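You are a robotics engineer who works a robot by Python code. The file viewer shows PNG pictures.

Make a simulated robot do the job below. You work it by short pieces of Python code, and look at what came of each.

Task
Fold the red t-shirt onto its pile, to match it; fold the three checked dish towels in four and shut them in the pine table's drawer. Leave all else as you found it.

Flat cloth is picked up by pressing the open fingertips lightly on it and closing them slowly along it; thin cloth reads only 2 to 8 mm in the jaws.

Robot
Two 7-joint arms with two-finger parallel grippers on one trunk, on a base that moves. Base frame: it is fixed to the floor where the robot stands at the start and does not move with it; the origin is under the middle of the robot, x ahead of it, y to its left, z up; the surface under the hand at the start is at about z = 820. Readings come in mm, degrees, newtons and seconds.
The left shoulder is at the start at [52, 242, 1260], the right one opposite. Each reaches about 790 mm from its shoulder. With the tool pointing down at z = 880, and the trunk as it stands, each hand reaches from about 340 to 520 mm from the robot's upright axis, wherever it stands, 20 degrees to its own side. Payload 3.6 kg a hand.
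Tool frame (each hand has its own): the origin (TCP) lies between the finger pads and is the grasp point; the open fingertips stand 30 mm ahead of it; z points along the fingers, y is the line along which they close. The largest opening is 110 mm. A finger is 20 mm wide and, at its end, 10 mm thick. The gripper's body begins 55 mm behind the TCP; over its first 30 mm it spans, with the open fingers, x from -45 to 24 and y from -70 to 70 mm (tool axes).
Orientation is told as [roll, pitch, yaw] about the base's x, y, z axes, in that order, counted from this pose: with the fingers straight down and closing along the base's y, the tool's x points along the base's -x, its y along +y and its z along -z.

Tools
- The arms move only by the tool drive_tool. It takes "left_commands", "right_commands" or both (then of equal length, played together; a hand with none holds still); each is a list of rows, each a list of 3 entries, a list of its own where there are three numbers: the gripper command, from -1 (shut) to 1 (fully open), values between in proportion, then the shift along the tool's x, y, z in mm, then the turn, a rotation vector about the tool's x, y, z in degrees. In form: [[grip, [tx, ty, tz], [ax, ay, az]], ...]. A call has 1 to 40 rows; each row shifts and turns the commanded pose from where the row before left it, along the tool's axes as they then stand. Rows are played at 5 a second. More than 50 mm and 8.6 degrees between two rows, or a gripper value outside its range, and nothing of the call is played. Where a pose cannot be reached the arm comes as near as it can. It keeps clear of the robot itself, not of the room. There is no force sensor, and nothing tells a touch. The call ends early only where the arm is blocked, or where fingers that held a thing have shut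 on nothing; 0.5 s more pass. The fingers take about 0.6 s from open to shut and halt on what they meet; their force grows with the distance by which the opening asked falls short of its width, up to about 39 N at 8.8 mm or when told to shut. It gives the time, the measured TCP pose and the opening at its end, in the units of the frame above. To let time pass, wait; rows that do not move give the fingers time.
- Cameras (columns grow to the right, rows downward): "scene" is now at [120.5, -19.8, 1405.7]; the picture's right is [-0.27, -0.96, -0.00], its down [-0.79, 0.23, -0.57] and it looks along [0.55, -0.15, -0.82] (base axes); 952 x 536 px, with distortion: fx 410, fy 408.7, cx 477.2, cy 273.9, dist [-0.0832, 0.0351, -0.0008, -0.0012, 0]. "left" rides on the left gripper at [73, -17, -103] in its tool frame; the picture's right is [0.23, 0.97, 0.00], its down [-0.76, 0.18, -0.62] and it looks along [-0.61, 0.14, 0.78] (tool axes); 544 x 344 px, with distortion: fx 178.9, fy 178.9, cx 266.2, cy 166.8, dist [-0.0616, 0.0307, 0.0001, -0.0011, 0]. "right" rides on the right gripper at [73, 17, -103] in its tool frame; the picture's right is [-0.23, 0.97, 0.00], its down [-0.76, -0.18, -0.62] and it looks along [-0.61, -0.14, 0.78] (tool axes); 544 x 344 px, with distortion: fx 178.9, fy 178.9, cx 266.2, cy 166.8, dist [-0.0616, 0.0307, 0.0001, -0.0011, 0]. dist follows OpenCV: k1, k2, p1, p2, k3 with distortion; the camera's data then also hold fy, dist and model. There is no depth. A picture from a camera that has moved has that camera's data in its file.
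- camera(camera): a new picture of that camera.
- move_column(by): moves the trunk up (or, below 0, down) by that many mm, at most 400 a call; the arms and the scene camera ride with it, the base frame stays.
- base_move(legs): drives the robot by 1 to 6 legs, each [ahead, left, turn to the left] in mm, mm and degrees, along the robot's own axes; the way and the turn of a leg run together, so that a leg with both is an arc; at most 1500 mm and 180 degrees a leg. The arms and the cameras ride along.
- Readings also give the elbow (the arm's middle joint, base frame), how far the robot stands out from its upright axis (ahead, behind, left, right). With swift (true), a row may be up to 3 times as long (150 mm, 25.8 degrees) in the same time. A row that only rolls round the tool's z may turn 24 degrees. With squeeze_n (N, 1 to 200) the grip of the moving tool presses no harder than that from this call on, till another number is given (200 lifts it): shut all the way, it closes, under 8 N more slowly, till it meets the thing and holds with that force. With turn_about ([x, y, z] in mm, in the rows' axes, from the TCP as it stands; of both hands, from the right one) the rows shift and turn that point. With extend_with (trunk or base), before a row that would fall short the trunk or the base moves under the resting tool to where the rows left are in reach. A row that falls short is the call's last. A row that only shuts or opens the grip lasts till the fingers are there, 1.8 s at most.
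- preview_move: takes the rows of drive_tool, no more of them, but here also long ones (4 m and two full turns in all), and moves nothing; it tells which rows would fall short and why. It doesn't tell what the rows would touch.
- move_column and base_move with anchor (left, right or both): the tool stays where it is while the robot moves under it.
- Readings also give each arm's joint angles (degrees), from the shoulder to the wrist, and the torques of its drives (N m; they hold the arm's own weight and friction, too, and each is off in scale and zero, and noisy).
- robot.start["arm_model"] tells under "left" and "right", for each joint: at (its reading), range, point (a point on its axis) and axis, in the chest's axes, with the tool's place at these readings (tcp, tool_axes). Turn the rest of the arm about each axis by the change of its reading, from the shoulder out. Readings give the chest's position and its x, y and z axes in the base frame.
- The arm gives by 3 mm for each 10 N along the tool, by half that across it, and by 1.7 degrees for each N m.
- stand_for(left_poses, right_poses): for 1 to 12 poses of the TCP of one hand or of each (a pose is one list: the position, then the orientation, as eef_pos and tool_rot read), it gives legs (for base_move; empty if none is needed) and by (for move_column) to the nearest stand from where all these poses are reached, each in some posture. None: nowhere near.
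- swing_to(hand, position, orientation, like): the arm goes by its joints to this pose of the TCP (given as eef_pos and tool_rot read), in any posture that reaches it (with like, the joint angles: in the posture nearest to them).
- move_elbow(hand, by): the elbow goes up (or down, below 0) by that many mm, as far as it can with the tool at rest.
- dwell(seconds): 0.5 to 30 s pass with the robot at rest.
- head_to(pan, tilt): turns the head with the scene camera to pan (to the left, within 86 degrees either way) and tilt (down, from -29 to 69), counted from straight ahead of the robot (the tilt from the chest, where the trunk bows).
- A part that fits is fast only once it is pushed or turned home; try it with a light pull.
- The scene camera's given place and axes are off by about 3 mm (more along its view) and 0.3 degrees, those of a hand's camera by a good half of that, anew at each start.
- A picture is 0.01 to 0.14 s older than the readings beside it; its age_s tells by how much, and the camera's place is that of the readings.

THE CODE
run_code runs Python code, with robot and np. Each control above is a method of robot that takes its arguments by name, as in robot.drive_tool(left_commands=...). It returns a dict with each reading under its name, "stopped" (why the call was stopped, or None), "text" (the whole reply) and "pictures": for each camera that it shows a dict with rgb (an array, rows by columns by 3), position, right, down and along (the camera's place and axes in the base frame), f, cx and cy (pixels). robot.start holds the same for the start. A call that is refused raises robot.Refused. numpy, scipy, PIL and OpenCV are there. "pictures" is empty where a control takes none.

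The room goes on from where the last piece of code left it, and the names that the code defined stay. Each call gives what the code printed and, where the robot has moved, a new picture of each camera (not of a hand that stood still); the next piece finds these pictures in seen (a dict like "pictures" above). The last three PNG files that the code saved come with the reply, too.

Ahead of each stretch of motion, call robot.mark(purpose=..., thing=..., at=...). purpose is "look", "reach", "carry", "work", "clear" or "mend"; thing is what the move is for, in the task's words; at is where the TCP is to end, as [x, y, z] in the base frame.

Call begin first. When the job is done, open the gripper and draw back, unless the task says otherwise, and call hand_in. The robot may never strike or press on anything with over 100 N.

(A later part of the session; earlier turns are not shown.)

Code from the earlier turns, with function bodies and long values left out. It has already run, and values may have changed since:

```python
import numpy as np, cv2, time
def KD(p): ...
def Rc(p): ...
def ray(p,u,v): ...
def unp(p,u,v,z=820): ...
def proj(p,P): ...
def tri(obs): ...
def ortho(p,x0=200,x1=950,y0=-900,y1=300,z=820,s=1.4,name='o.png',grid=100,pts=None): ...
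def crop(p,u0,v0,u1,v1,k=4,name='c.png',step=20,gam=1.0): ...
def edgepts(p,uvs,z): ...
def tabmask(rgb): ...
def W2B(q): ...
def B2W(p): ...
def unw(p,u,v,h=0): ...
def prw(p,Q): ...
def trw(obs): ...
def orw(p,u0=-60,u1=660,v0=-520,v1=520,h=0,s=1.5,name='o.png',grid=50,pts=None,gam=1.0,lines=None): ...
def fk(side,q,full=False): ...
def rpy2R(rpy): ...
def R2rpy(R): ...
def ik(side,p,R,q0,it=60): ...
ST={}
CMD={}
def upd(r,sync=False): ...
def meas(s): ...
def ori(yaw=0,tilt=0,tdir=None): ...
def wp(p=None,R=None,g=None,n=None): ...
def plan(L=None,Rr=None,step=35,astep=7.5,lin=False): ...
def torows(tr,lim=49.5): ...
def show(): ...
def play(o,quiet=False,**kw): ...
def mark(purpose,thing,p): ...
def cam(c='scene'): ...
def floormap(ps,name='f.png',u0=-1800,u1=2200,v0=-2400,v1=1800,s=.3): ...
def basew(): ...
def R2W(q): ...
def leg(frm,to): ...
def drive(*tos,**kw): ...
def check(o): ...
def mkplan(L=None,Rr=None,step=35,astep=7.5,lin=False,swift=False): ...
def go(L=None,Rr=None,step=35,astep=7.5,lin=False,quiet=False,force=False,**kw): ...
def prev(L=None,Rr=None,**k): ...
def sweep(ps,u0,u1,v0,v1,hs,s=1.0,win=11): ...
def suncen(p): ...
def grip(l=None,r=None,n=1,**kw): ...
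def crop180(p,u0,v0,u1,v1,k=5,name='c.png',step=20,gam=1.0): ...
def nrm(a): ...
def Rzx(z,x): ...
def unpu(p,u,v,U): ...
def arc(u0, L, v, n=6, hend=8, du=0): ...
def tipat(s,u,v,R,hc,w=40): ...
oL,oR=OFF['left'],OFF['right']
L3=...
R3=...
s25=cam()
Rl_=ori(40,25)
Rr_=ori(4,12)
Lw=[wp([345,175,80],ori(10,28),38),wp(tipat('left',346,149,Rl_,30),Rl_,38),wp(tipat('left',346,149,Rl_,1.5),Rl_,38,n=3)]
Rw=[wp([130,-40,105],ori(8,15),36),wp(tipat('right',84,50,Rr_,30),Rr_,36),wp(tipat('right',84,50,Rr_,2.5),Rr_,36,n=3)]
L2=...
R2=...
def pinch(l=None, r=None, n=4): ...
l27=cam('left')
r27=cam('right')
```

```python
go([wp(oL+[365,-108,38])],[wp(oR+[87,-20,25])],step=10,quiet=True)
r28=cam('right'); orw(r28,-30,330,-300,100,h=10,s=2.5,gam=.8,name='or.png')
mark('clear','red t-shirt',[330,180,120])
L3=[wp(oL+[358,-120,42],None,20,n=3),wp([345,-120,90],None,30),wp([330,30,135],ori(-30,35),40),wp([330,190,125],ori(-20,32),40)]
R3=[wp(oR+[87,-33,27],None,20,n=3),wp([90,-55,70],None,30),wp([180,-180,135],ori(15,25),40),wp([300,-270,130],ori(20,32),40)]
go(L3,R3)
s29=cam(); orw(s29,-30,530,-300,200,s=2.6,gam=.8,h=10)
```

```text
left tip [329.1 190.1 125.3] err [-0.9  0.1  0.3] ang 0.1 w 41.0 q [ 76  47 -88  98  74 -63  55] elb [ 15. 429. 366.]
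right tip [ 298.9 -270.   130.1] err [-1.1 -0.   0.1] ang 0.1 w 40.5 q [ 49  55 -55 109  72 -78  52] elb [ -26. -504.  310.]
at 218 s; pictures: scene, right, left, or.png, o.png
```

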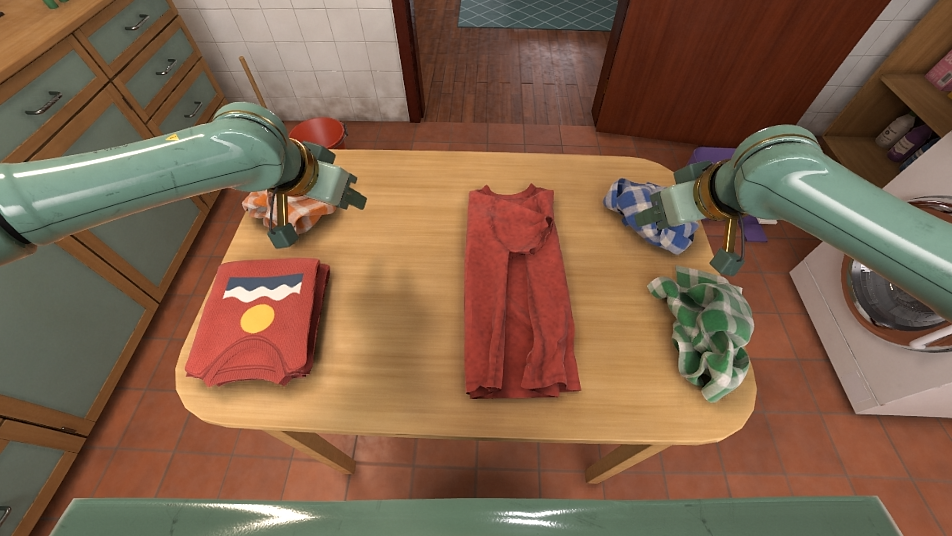

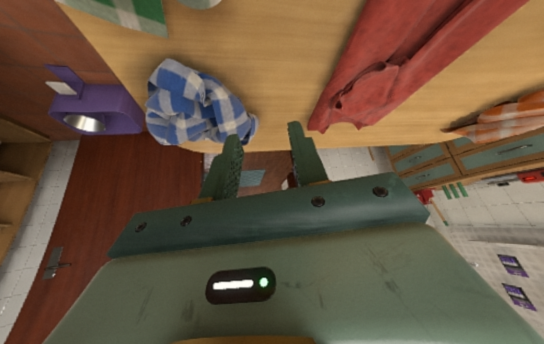

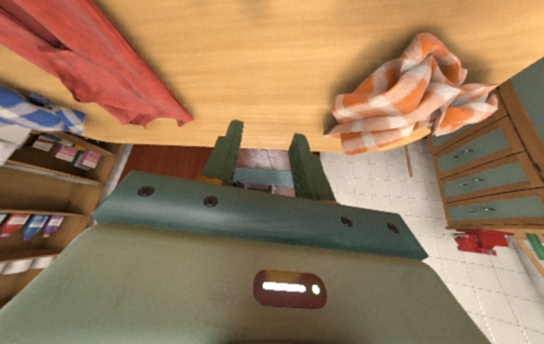

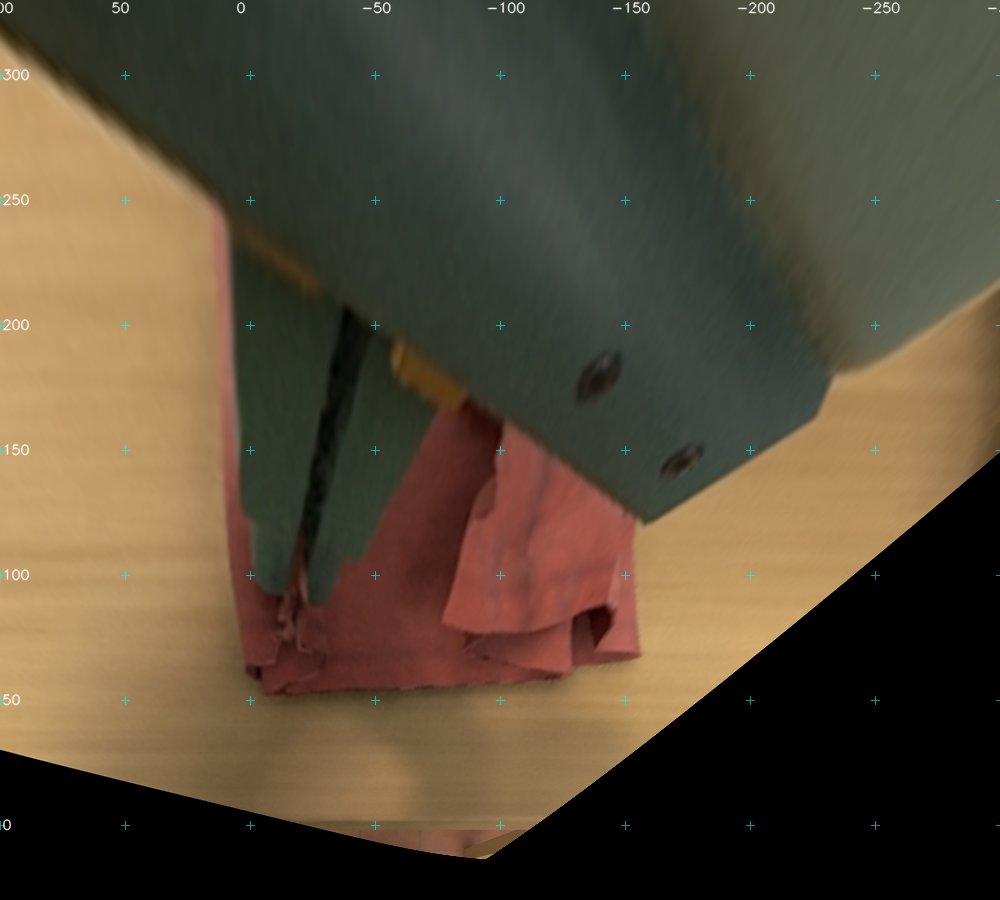

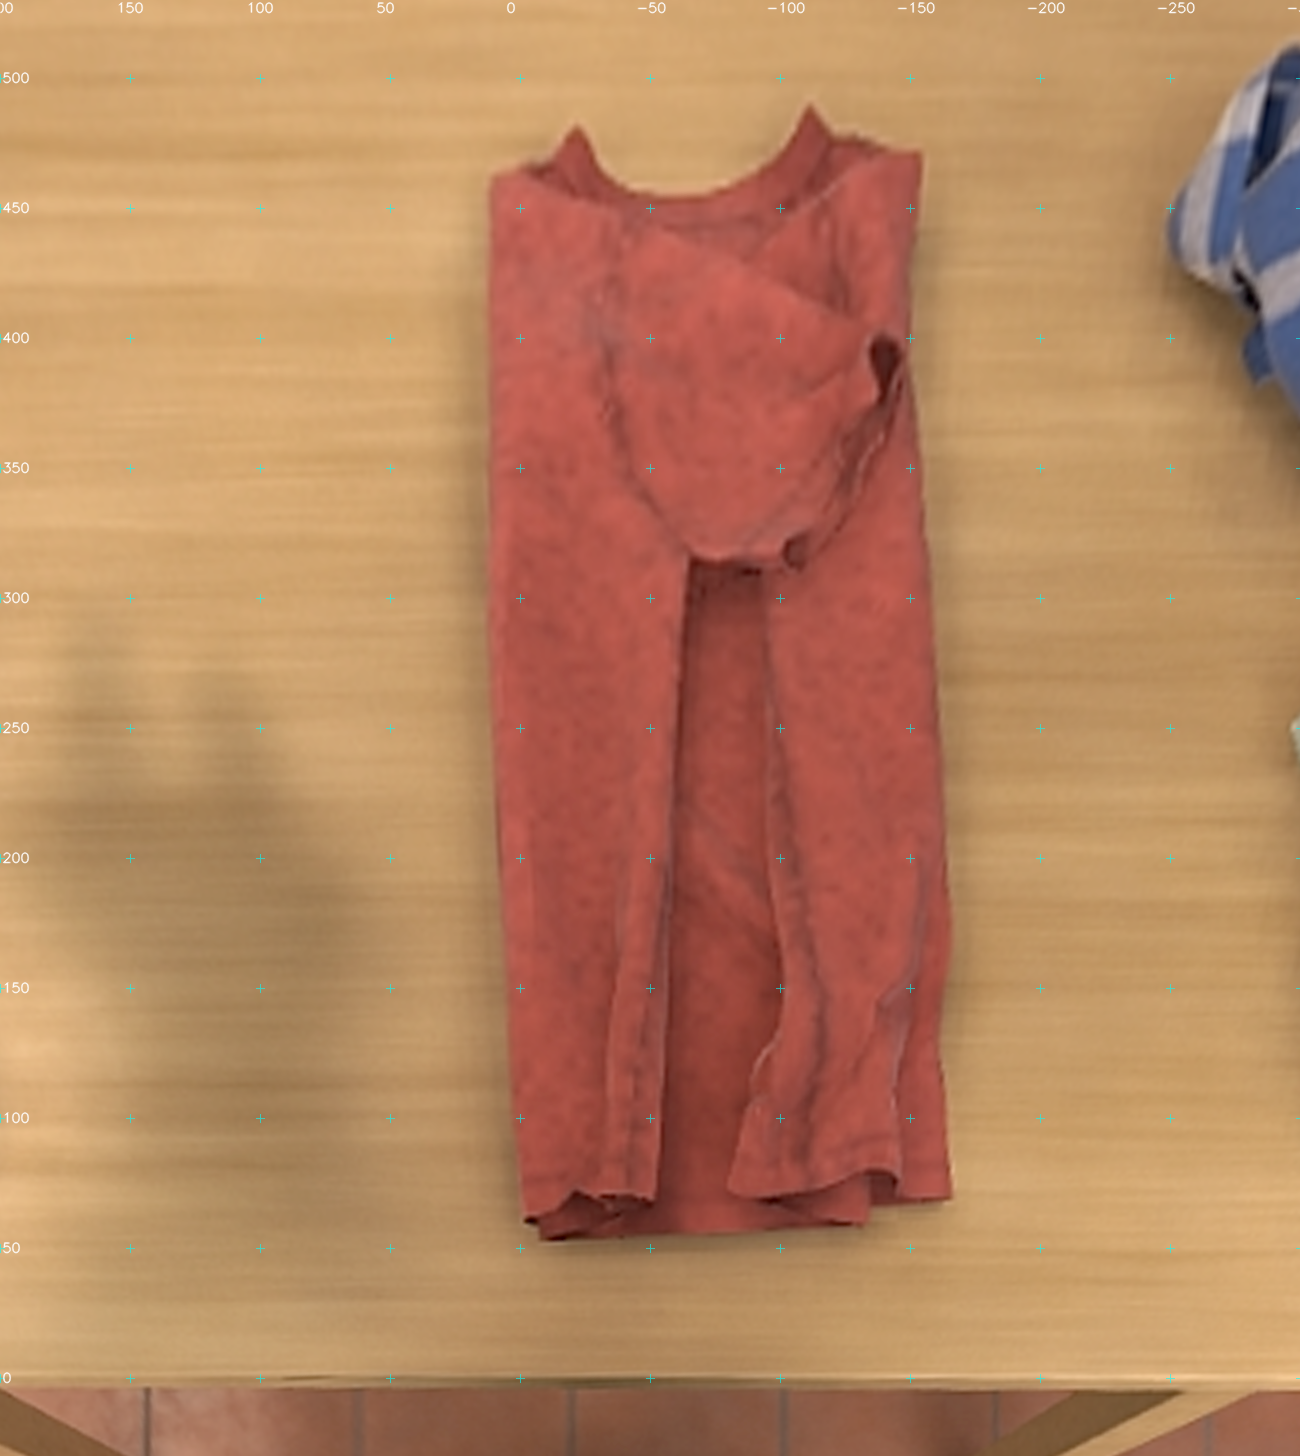

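```python
mark('reach','red t-shirt shoulders',[430,-180,70])
t0=ST['clock']; drive((-215,-72,0)); print(ST['clock']-t0)
s30=cam()
Lw=[wp([425,35,70],ori(-45,42),42)]; Rw=[wp([430,-180,70],ori(45,42),42)]
go(Lw,Rw)
l30=cam('left'); r30=cam('right')
crop180(l30,150,20,370,180,5,'l.png',10,gam=.7); crop180(r30,170,20,390,180,5,'r.png',10,gam=.7); crop(s30,400,160,560,260,8,'c.png',10,gam=.7)
```

```text
base [-215.2  -70.    -0. ] None [600.0, 310.0, 520.0, 560.0]
1.0999999999999943
left tip [425.2  33.4  69.7] err [ 0.2 -1.6 -0.3] ang 0.2 w 41.0 q [ 69  29 -85  69  86 -39   4] elb [ 96. 298. 318.]
right tip [ 430.6 -181.4   69.4] err [ 0.6 -1.4 -0.6] ang 0.0 w 40.5 q [ 55  25 -57  68  78 -54  -2] elb [  72. -422.  264.]
at 221 s; pictures: scene, right, left, l.png, r.png, c.png
```

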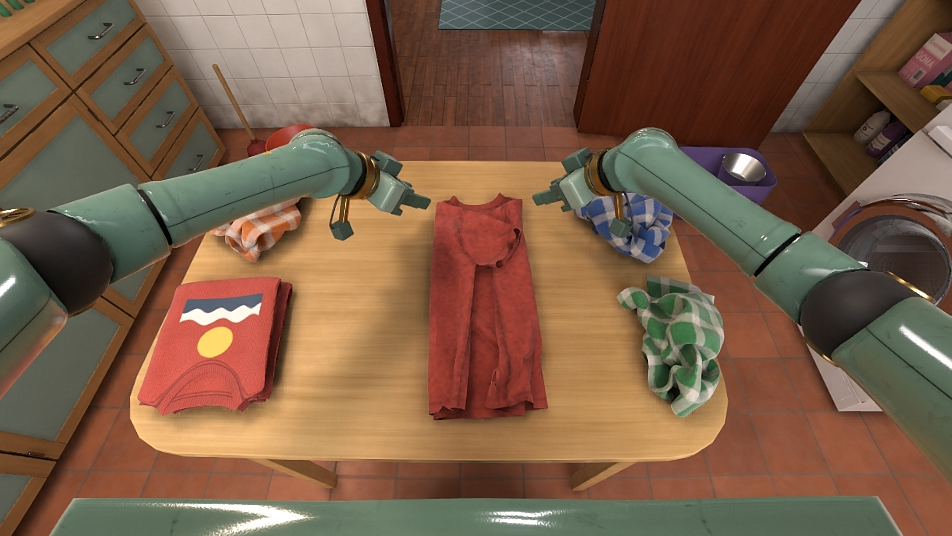

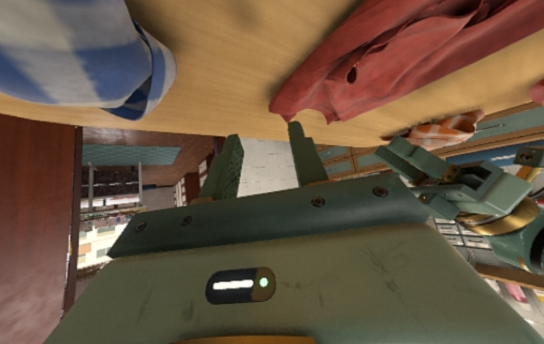

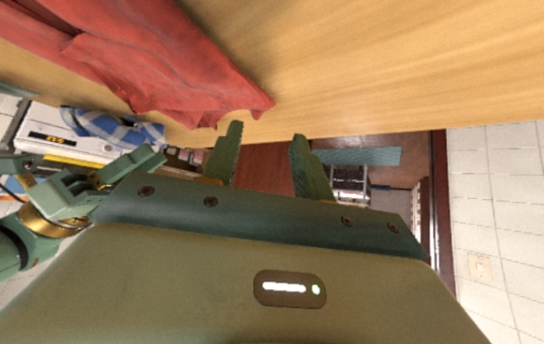

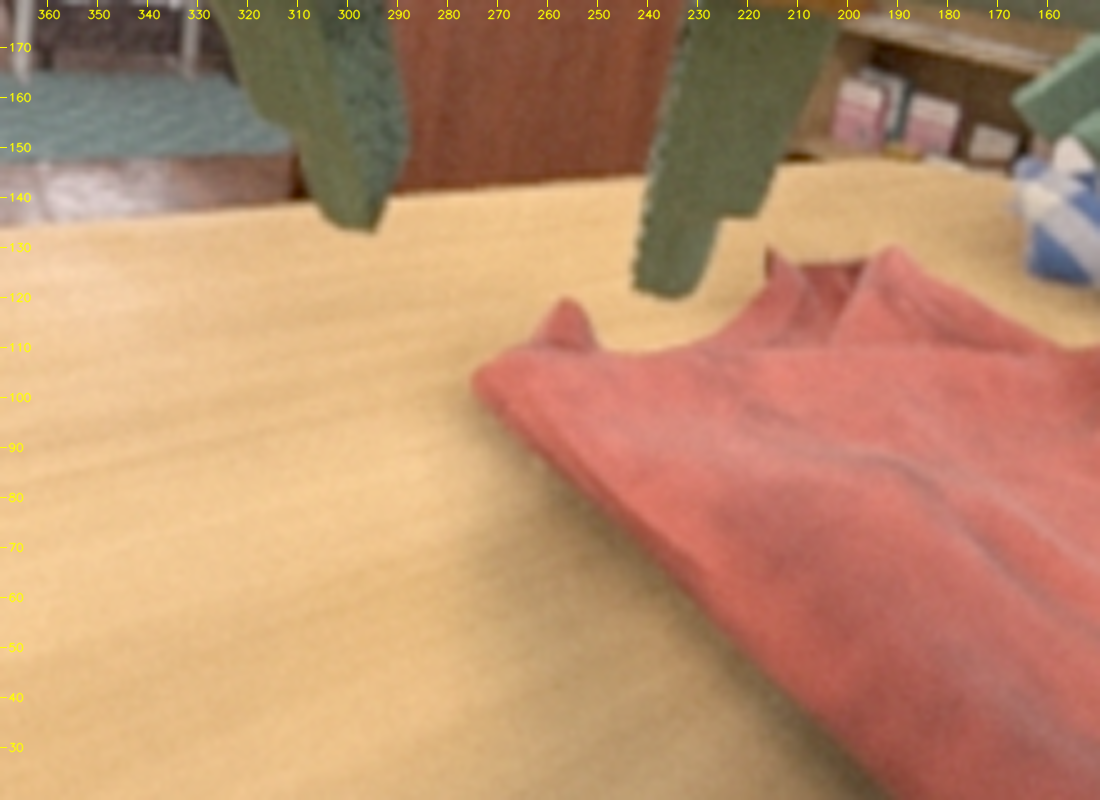

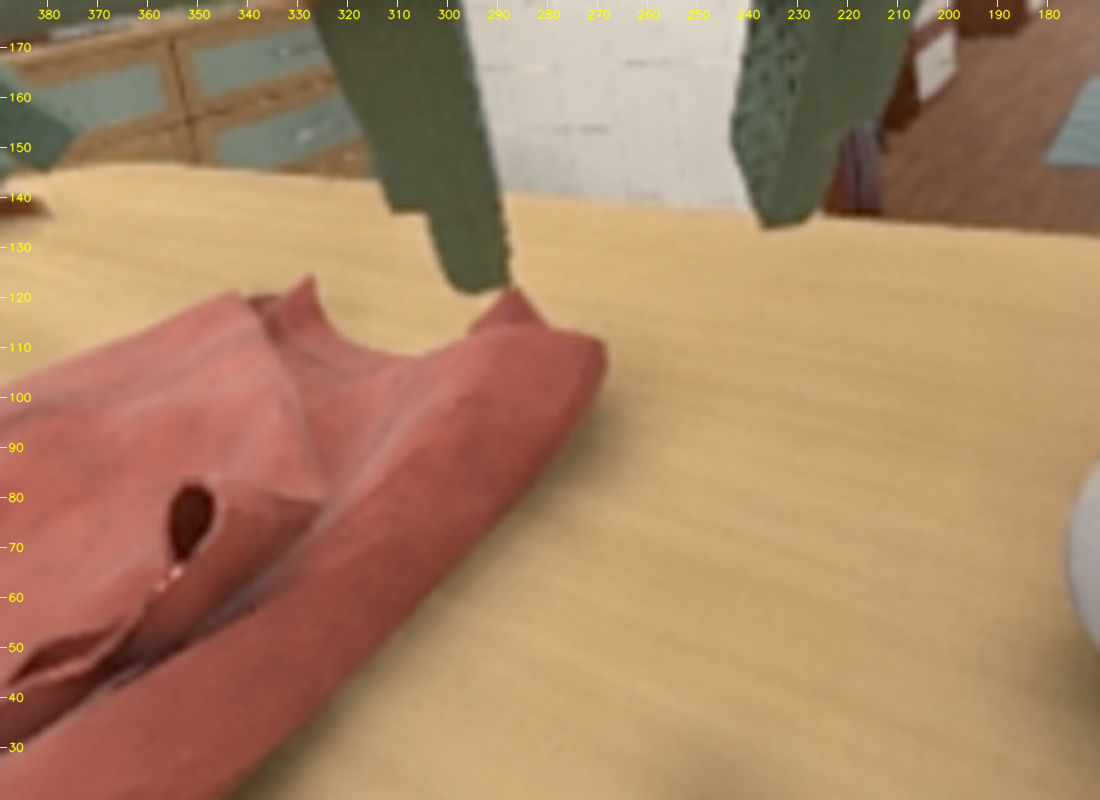

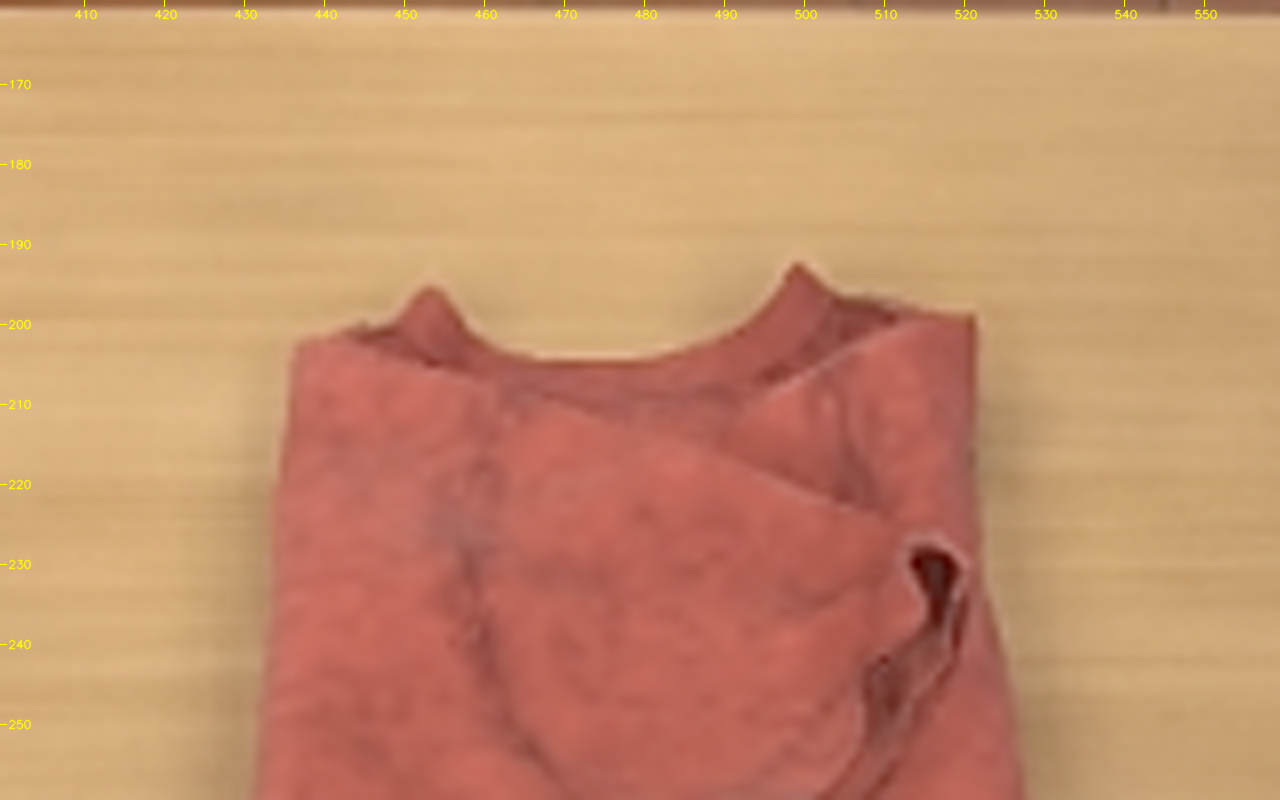

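```python
for n,o in dict(Lc=[(s30,436.5,202.5),(l30,275,103.5)],LN=[(s30,453,195.5),(l30,256,120),(r30,327,124)],Rc=[(s30,521,199),(r30,268.5,110)],RN=[(s30,499,192.5),(r30,286.5,122),(l30,215.5,130)],hole=[(s30,516,231),(r30,351,76)]).items(): print(n,*trw(o))
orw(s30,-30,530,-300,200,s=2.6,gam=.8,h=6)
Rl_=ori(-40,42); Rr_=ori(40,42)
cL=np.array([444,-1.]); cR=np.array([450,-140.])
Lw=[wp([cL[0]-4,cL[1]+4,38],Rl_,42),wp([*cL,10.5],Rl_,42,n=3)]
Rw=[wp([cR[0]-4,cR[1]-4,38],Rr_,42),wp([*cR,10.5],Rr_,42,n=3)]
L2=[wp([425,-6,55],ori(-48,38,-40)),wp([350,-8,135],ori(-68,30,-50)),wp([255,-10,172],ori(-90,22,-65)),wp([160,-13,128],ori(-112,20,-70)),wp([100,-16,72],ori(-126,22,-60)),wp([80,-17,42],ori(-132,24,-55))]
R2=[wp([430,-137,55],ori(48,38,40)),wp([355,-140,135],ori(68,30,50)),wp([260,-143,172],ori(90,22,65)),wp([165,-146,128],ori(112,20,70)),wp([105,-149,72],ori(126,22,60)),wp([85,-150,42],ori(132,24,55))]
prev(Lw+L2,Rw+R2)
```

```text
Lc [458.1  11.6  14.2] [0.8 0.8]
LN [470.7 -22.5  20.5] [2.7 3.6 3. ]
Rc [ 459.4 -149.5   22.7] [0.4 0.4]
RN [ 474.6 -108.8   25.3] [1.3 0.8 1.2]
hole [ 371.3 -134.3   34.8] [1.5 1.5]
23 rows: every row is in reach
at 221 s; pictures: scene, o.png
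```

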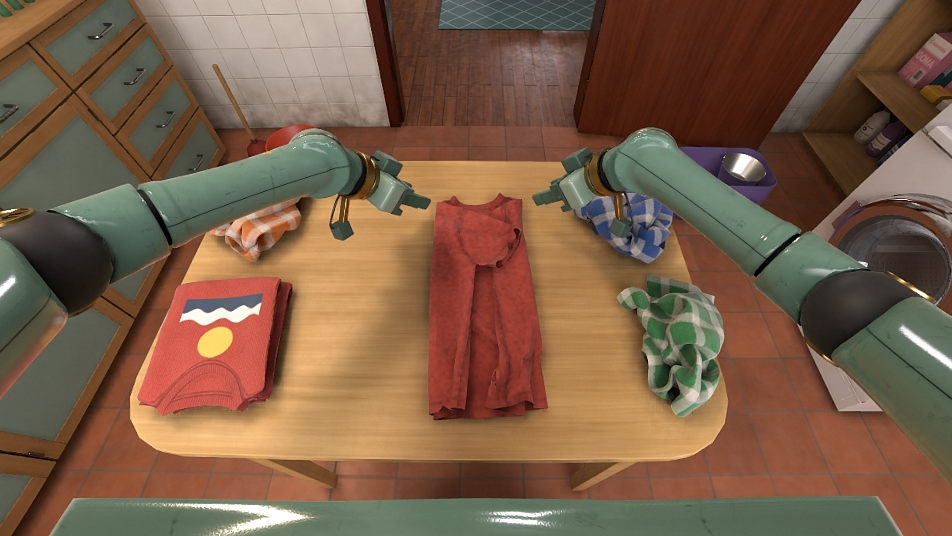

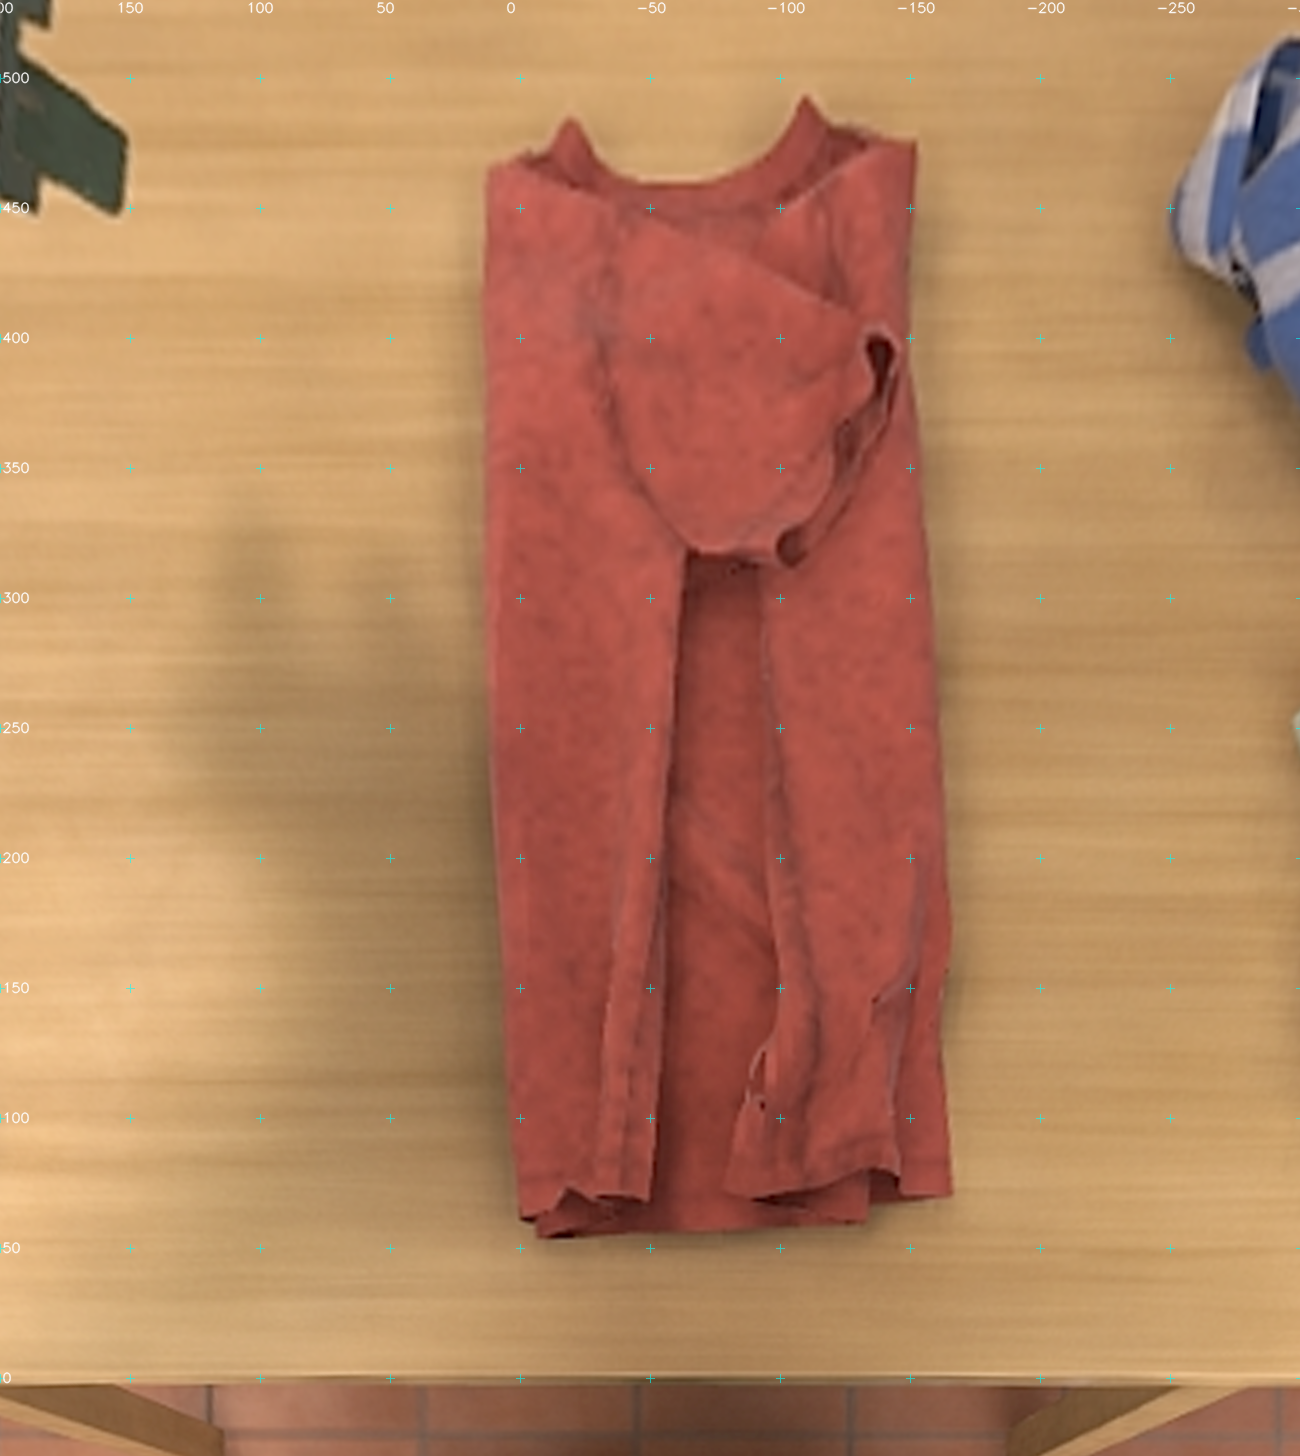

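```python
cL=np.array([453,3.]); cR=np.array([454,-142.5])
Lw=[wp([cL[0]-6,cL[1]+6,42],Rl_,42),wp([*cL,10.5],Rl_,42,n=3)]
Rw=[wp([cR[0]-6,cR[1]-6,45],Rr_,42),wp([*cR,10.5],Rr_,42,n=3)]
mark('reach','red t-shirt shoulders',Rw[-1]['p'])
go(Lw,Rw)
l31=cam('left'); r31=cam('right'); crop180(l31,170,60,370,200,5,'l.png',10,gam=.7); crop180(r31,170,60,370,200,5,'r.png',10,gam=.7)
```

```text
left tip [452.7   2.   11.7] err [-0.3 -1.   1.2] ang 0.3 w 41.0 q [ 65  14 -83  46  86 -32  -4] elb [105. 223. 287.]
right tip [ 454.2 -144.3   11. ] err [ 0.2 -1.8  0.5] ang 0.3 w 40.4 q [ 55  12 -57  47  72 -43  -9] elb [  87. -352.  254.]
at 223 s; pictures: scene, right, left, l.png, r.png
```

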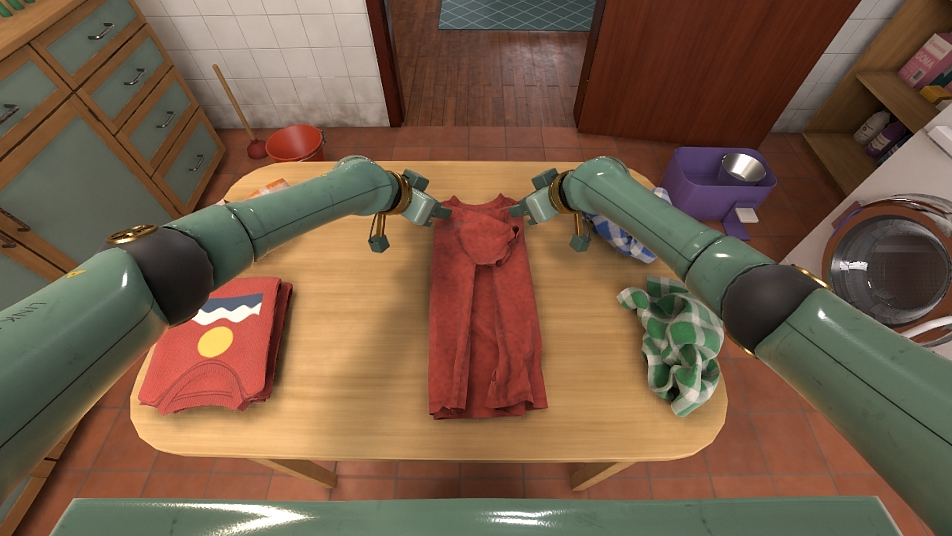

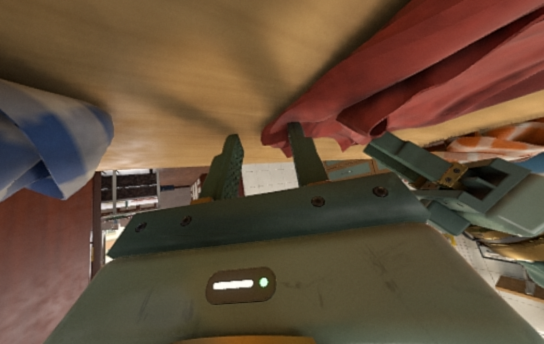

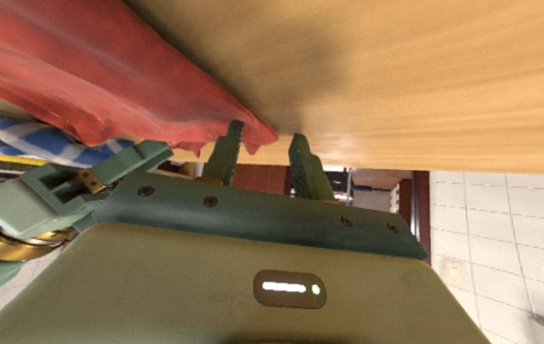

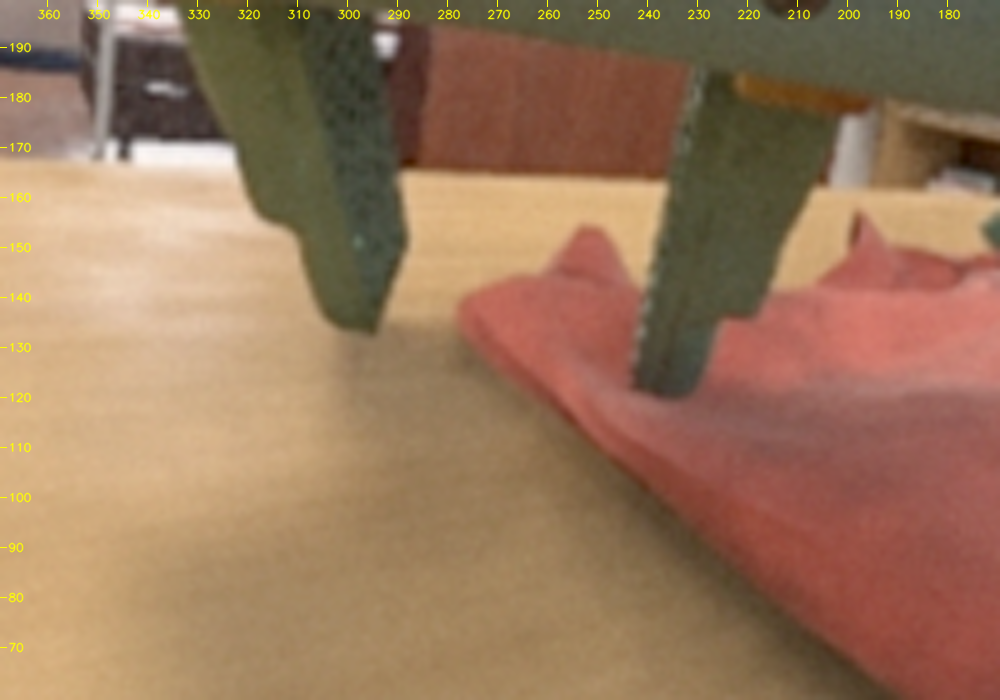

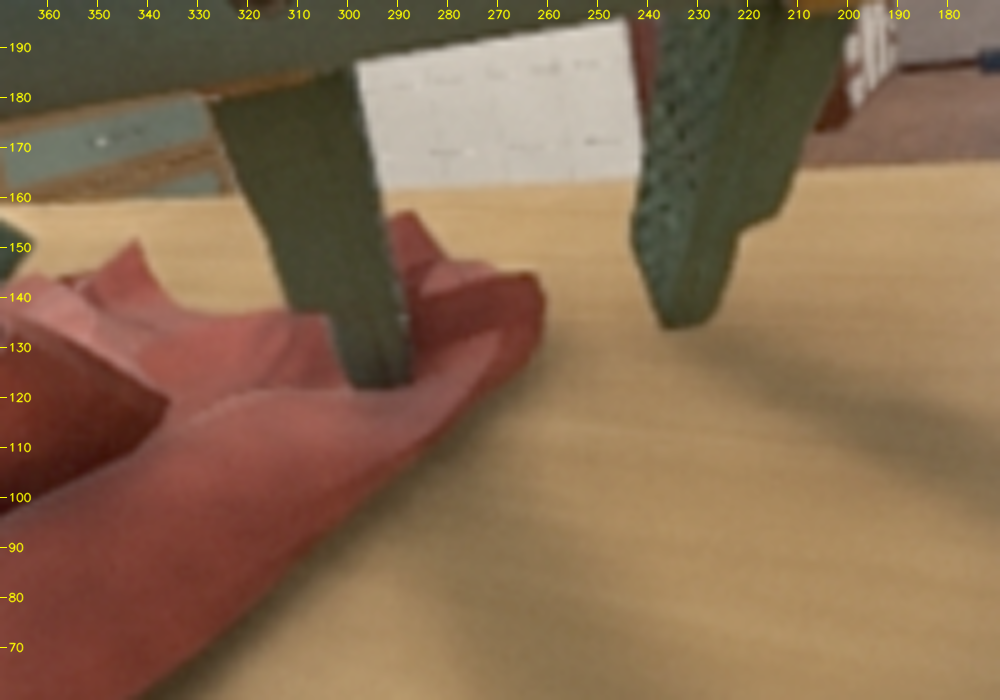

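```python
pinch(-15,+16)
print(CMD['left']['p'],CMD['right']['p'])
L2=[wp([425,-8,50],ori(-46,39,-40)),wp([350,-10,128],ori(-68,30,-50)),wp([255,-13,168],ori(-90,22,-65))]
R2=[wp([427,-132,50],ori(46,39,40)),wp([354,-135,128],ori(68,30,50)),wp([260,-139,168],ori(90,22,65))]
L3=[wp([160,-16,126],ori(-112,20,-70)),wp([105,-19,76],ori(-126,22,-60)),wp([86,-20,46],ori(-132,24,-55))]
R3=[wp([165,-142,126],ori(112,20,70)),wp([109,-144,76],ori(126,22,60)),wp([90,-145,46],ori(132,24,55))]
mark('work','red t-shirt',R3[-1]['p'])
go(L2+L3,R2+R3,step=24)
s32=cam(); orw(s32,-30,400,-300,150,s=3,gam=.8,h=25)
```

```text
widths 1.8 2.6
[443.4  -8.5  10.5] [ 443.7 -130.2   10.5]
left tip [ 86.1 -20.7  46. ] err [ 0.1 -0.7  0. ] ang 0.3 w 1.7 q [  70   35 -109  131   54  -77   -1] elb [ 77. 330. 314.]
right tip [  90.8 -146.1   45.9] err [ 0.8 -1.1 -0.1] ang 0.2 w 2.6 q [ 45  44 -83 133  57 -86 -19] elb [  -2. -506.  253.]
at 229 s; pictures: scene, right, left, o.png
```

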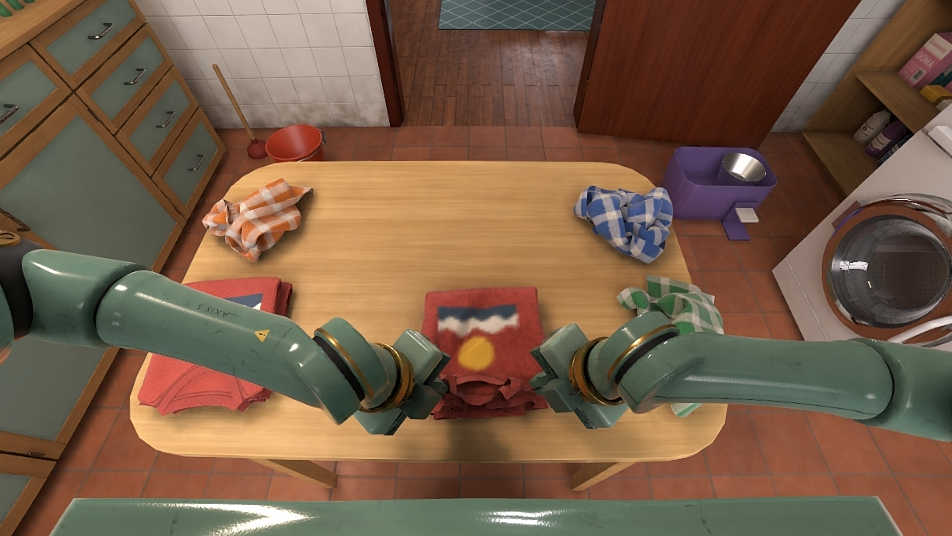

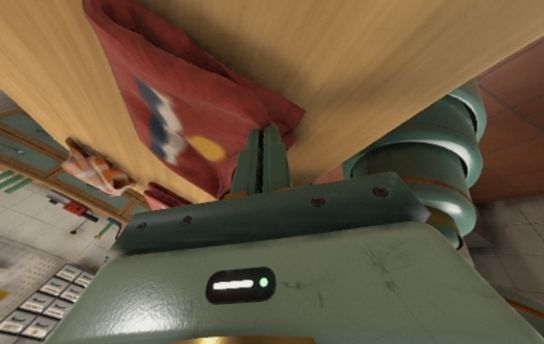

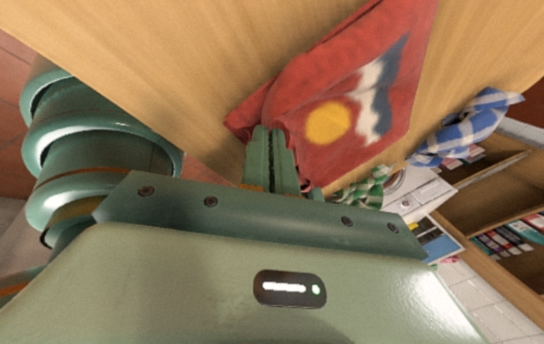

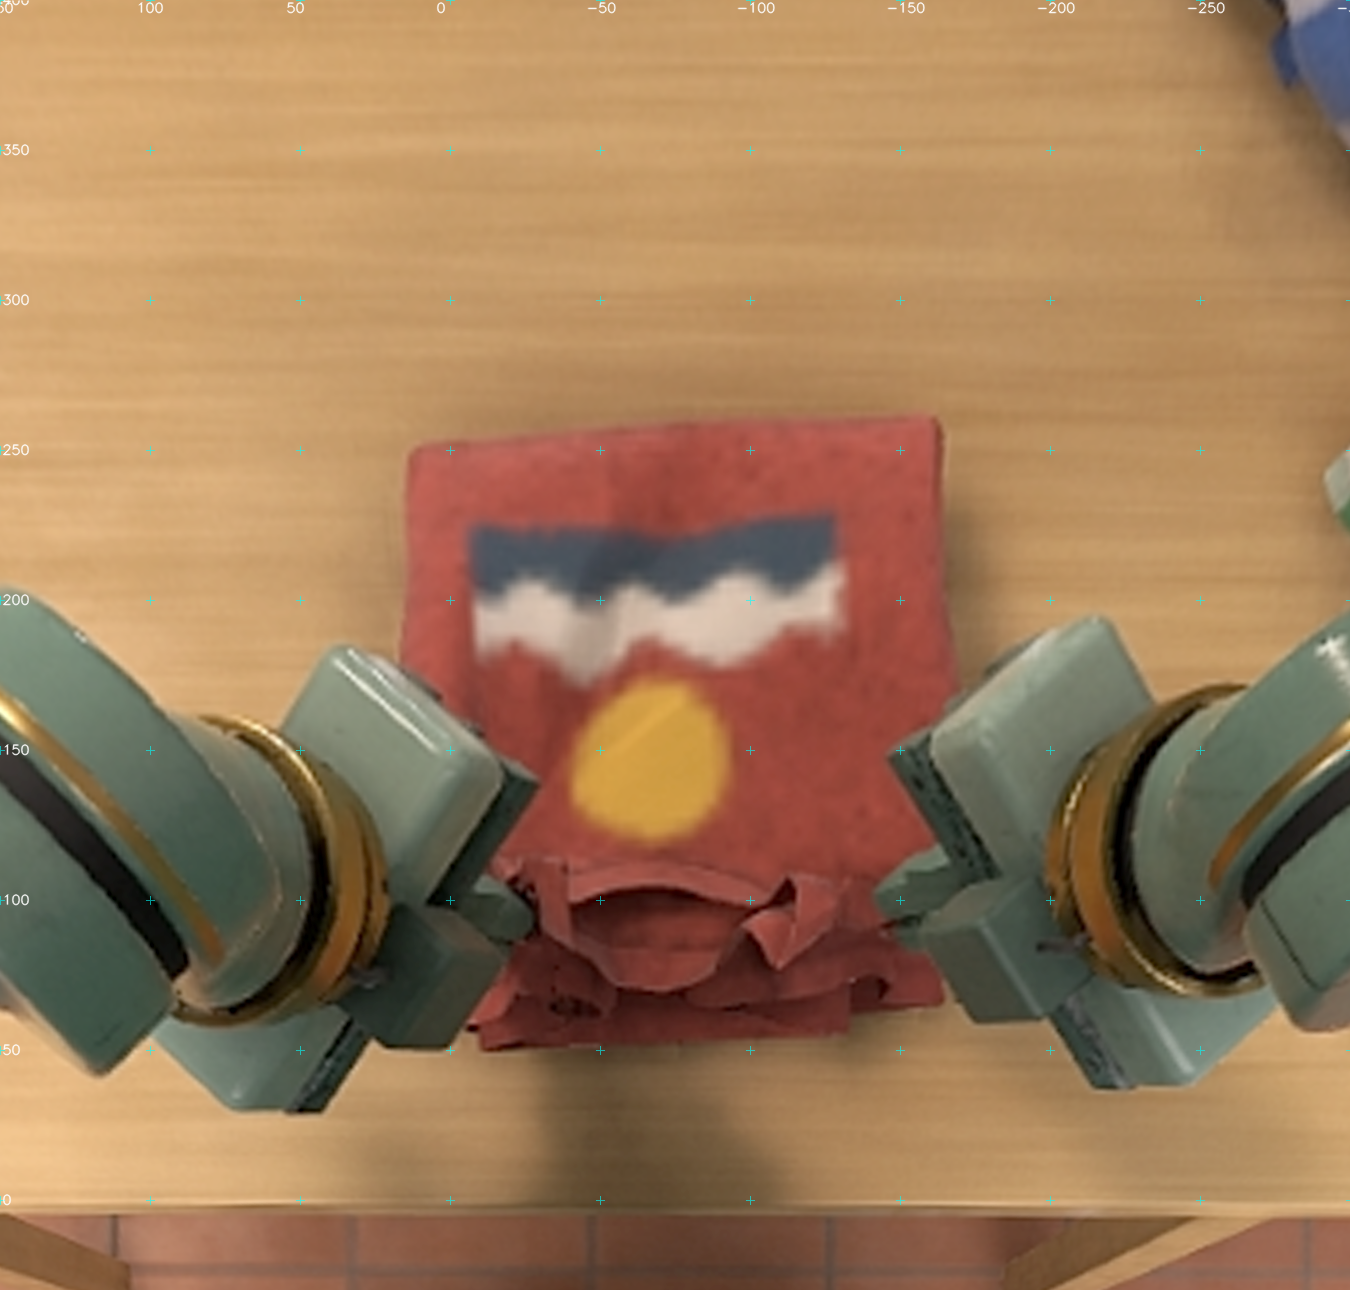

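```python
go([wp([80,-10,40],ori(-132,30,-45))],[wp([85,-153,40],ori(132,30,45))],step=10,quiet=True)
mark('clear','red t-shirt',[120,-260,130])
L3=[wp([68,-1,42],None,20,n=3),wp([55,22,75],None,30),wp([90,130,135],ori(-90,20,-60),40)]
R3=[wp([73,-162,42],None,20,n=3),wp([60,-185,75],None,30),wp([130,-260,135],ori(80,20,60),60)]
go(L3,R3)
s33=cam(); orw(s33,-30,330,-220,470,s=2.4,gam=.8,h=28)
```

```text
PREVIEW: left hand would fall short: row 5, 6, 7, 8, 9, 10 (row 5: joint 4 at its end (1 is at the shoulder); short by 8.0 mm and 0.0 degrees; the last pose is in reach with the trunk moved by 50.0 mm; with extend_with the robot looks for a place from which the rows are in reach)
right hand would fall short: row 5, 6, 7, 8, 9 (row 5: joint 4 at its end (1 is at the shoulder); short by 13.0 mm and 0.0 degrees; another posture of the arm reaches the last pose; with extend_with the robot looks for a place from which the rows are in reach)
Traceback (most recent call last):
  File "code66", line 6, in <module>
    go(L3,R3)
    ~~^^^^^^^
  File "code15", line 20, in go
    print('PREVIEW:',t[:900]); raise RuntimeError('not in reach; nothing moved')
                               ^^^^^^^^^^^^^^^^^^^^^^^^^^^^^^^^^^^^^^^^^^^^^^^^^
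RuntimeError: not in reach; nothing moved
at 233 s; pictures: scene, right, left
```

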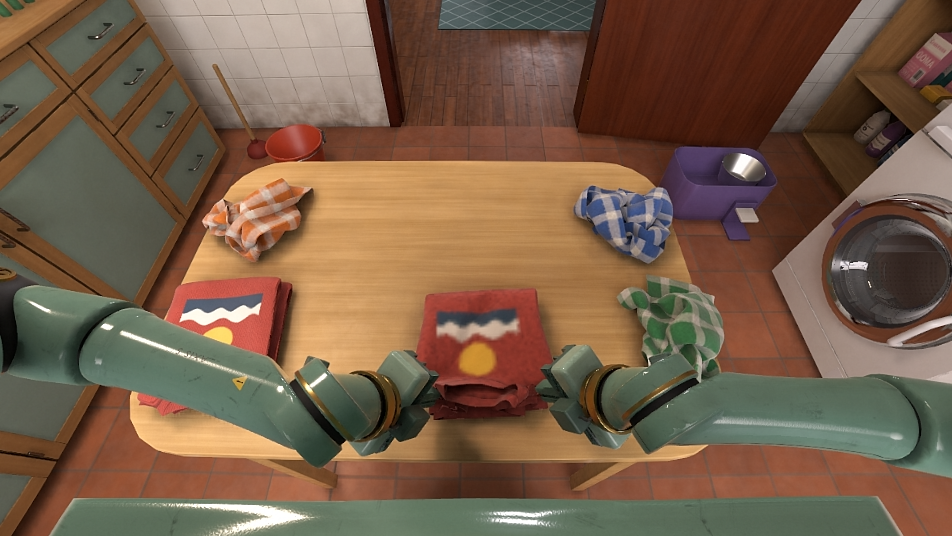

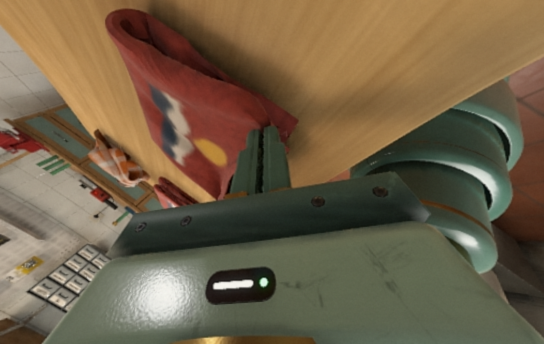

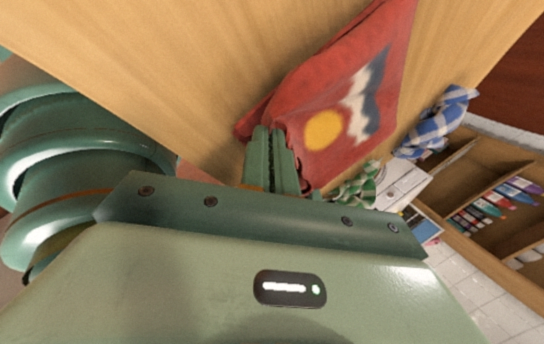

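```python
mark('clear','red t-shirt',[190,-260,120])
L3=[wp([68,-1,42],ori(-130,24,-50),20,n=3),wp([66,24,72],ori(-122,12,-60),30),wp([190,130,120],ori(-80,10,-60),40)]
R3=[wp([73,-162,42],ori(130,24,50),20,n=3),wp([71,-187,72],ori(122,12,60),30),wp([220,-250,120],ori(60,12,50),80)]
go(L3,R3)
s33=cam(); orw(s33,-30,330,-220,470,s=2.4,gam=.8,h=28)
```

```text
left tip [190.3 129.7 120.1] err [ 0.3 -0.3  0.1] ang 0.3 w 40.4 q [  86   54 -100  120   98  -81   11] elb [ 36. 411. 403.]
right tip [ 221.9 -251.3  119.4] err [ 1.9 -1.3 -0.6] ang 0.4 w 79.6 q [  61   49  -68  115   97 -100   32] elb [  32. -527.  323.]
at 236 s; pictures: scene, right, left, o.png
```

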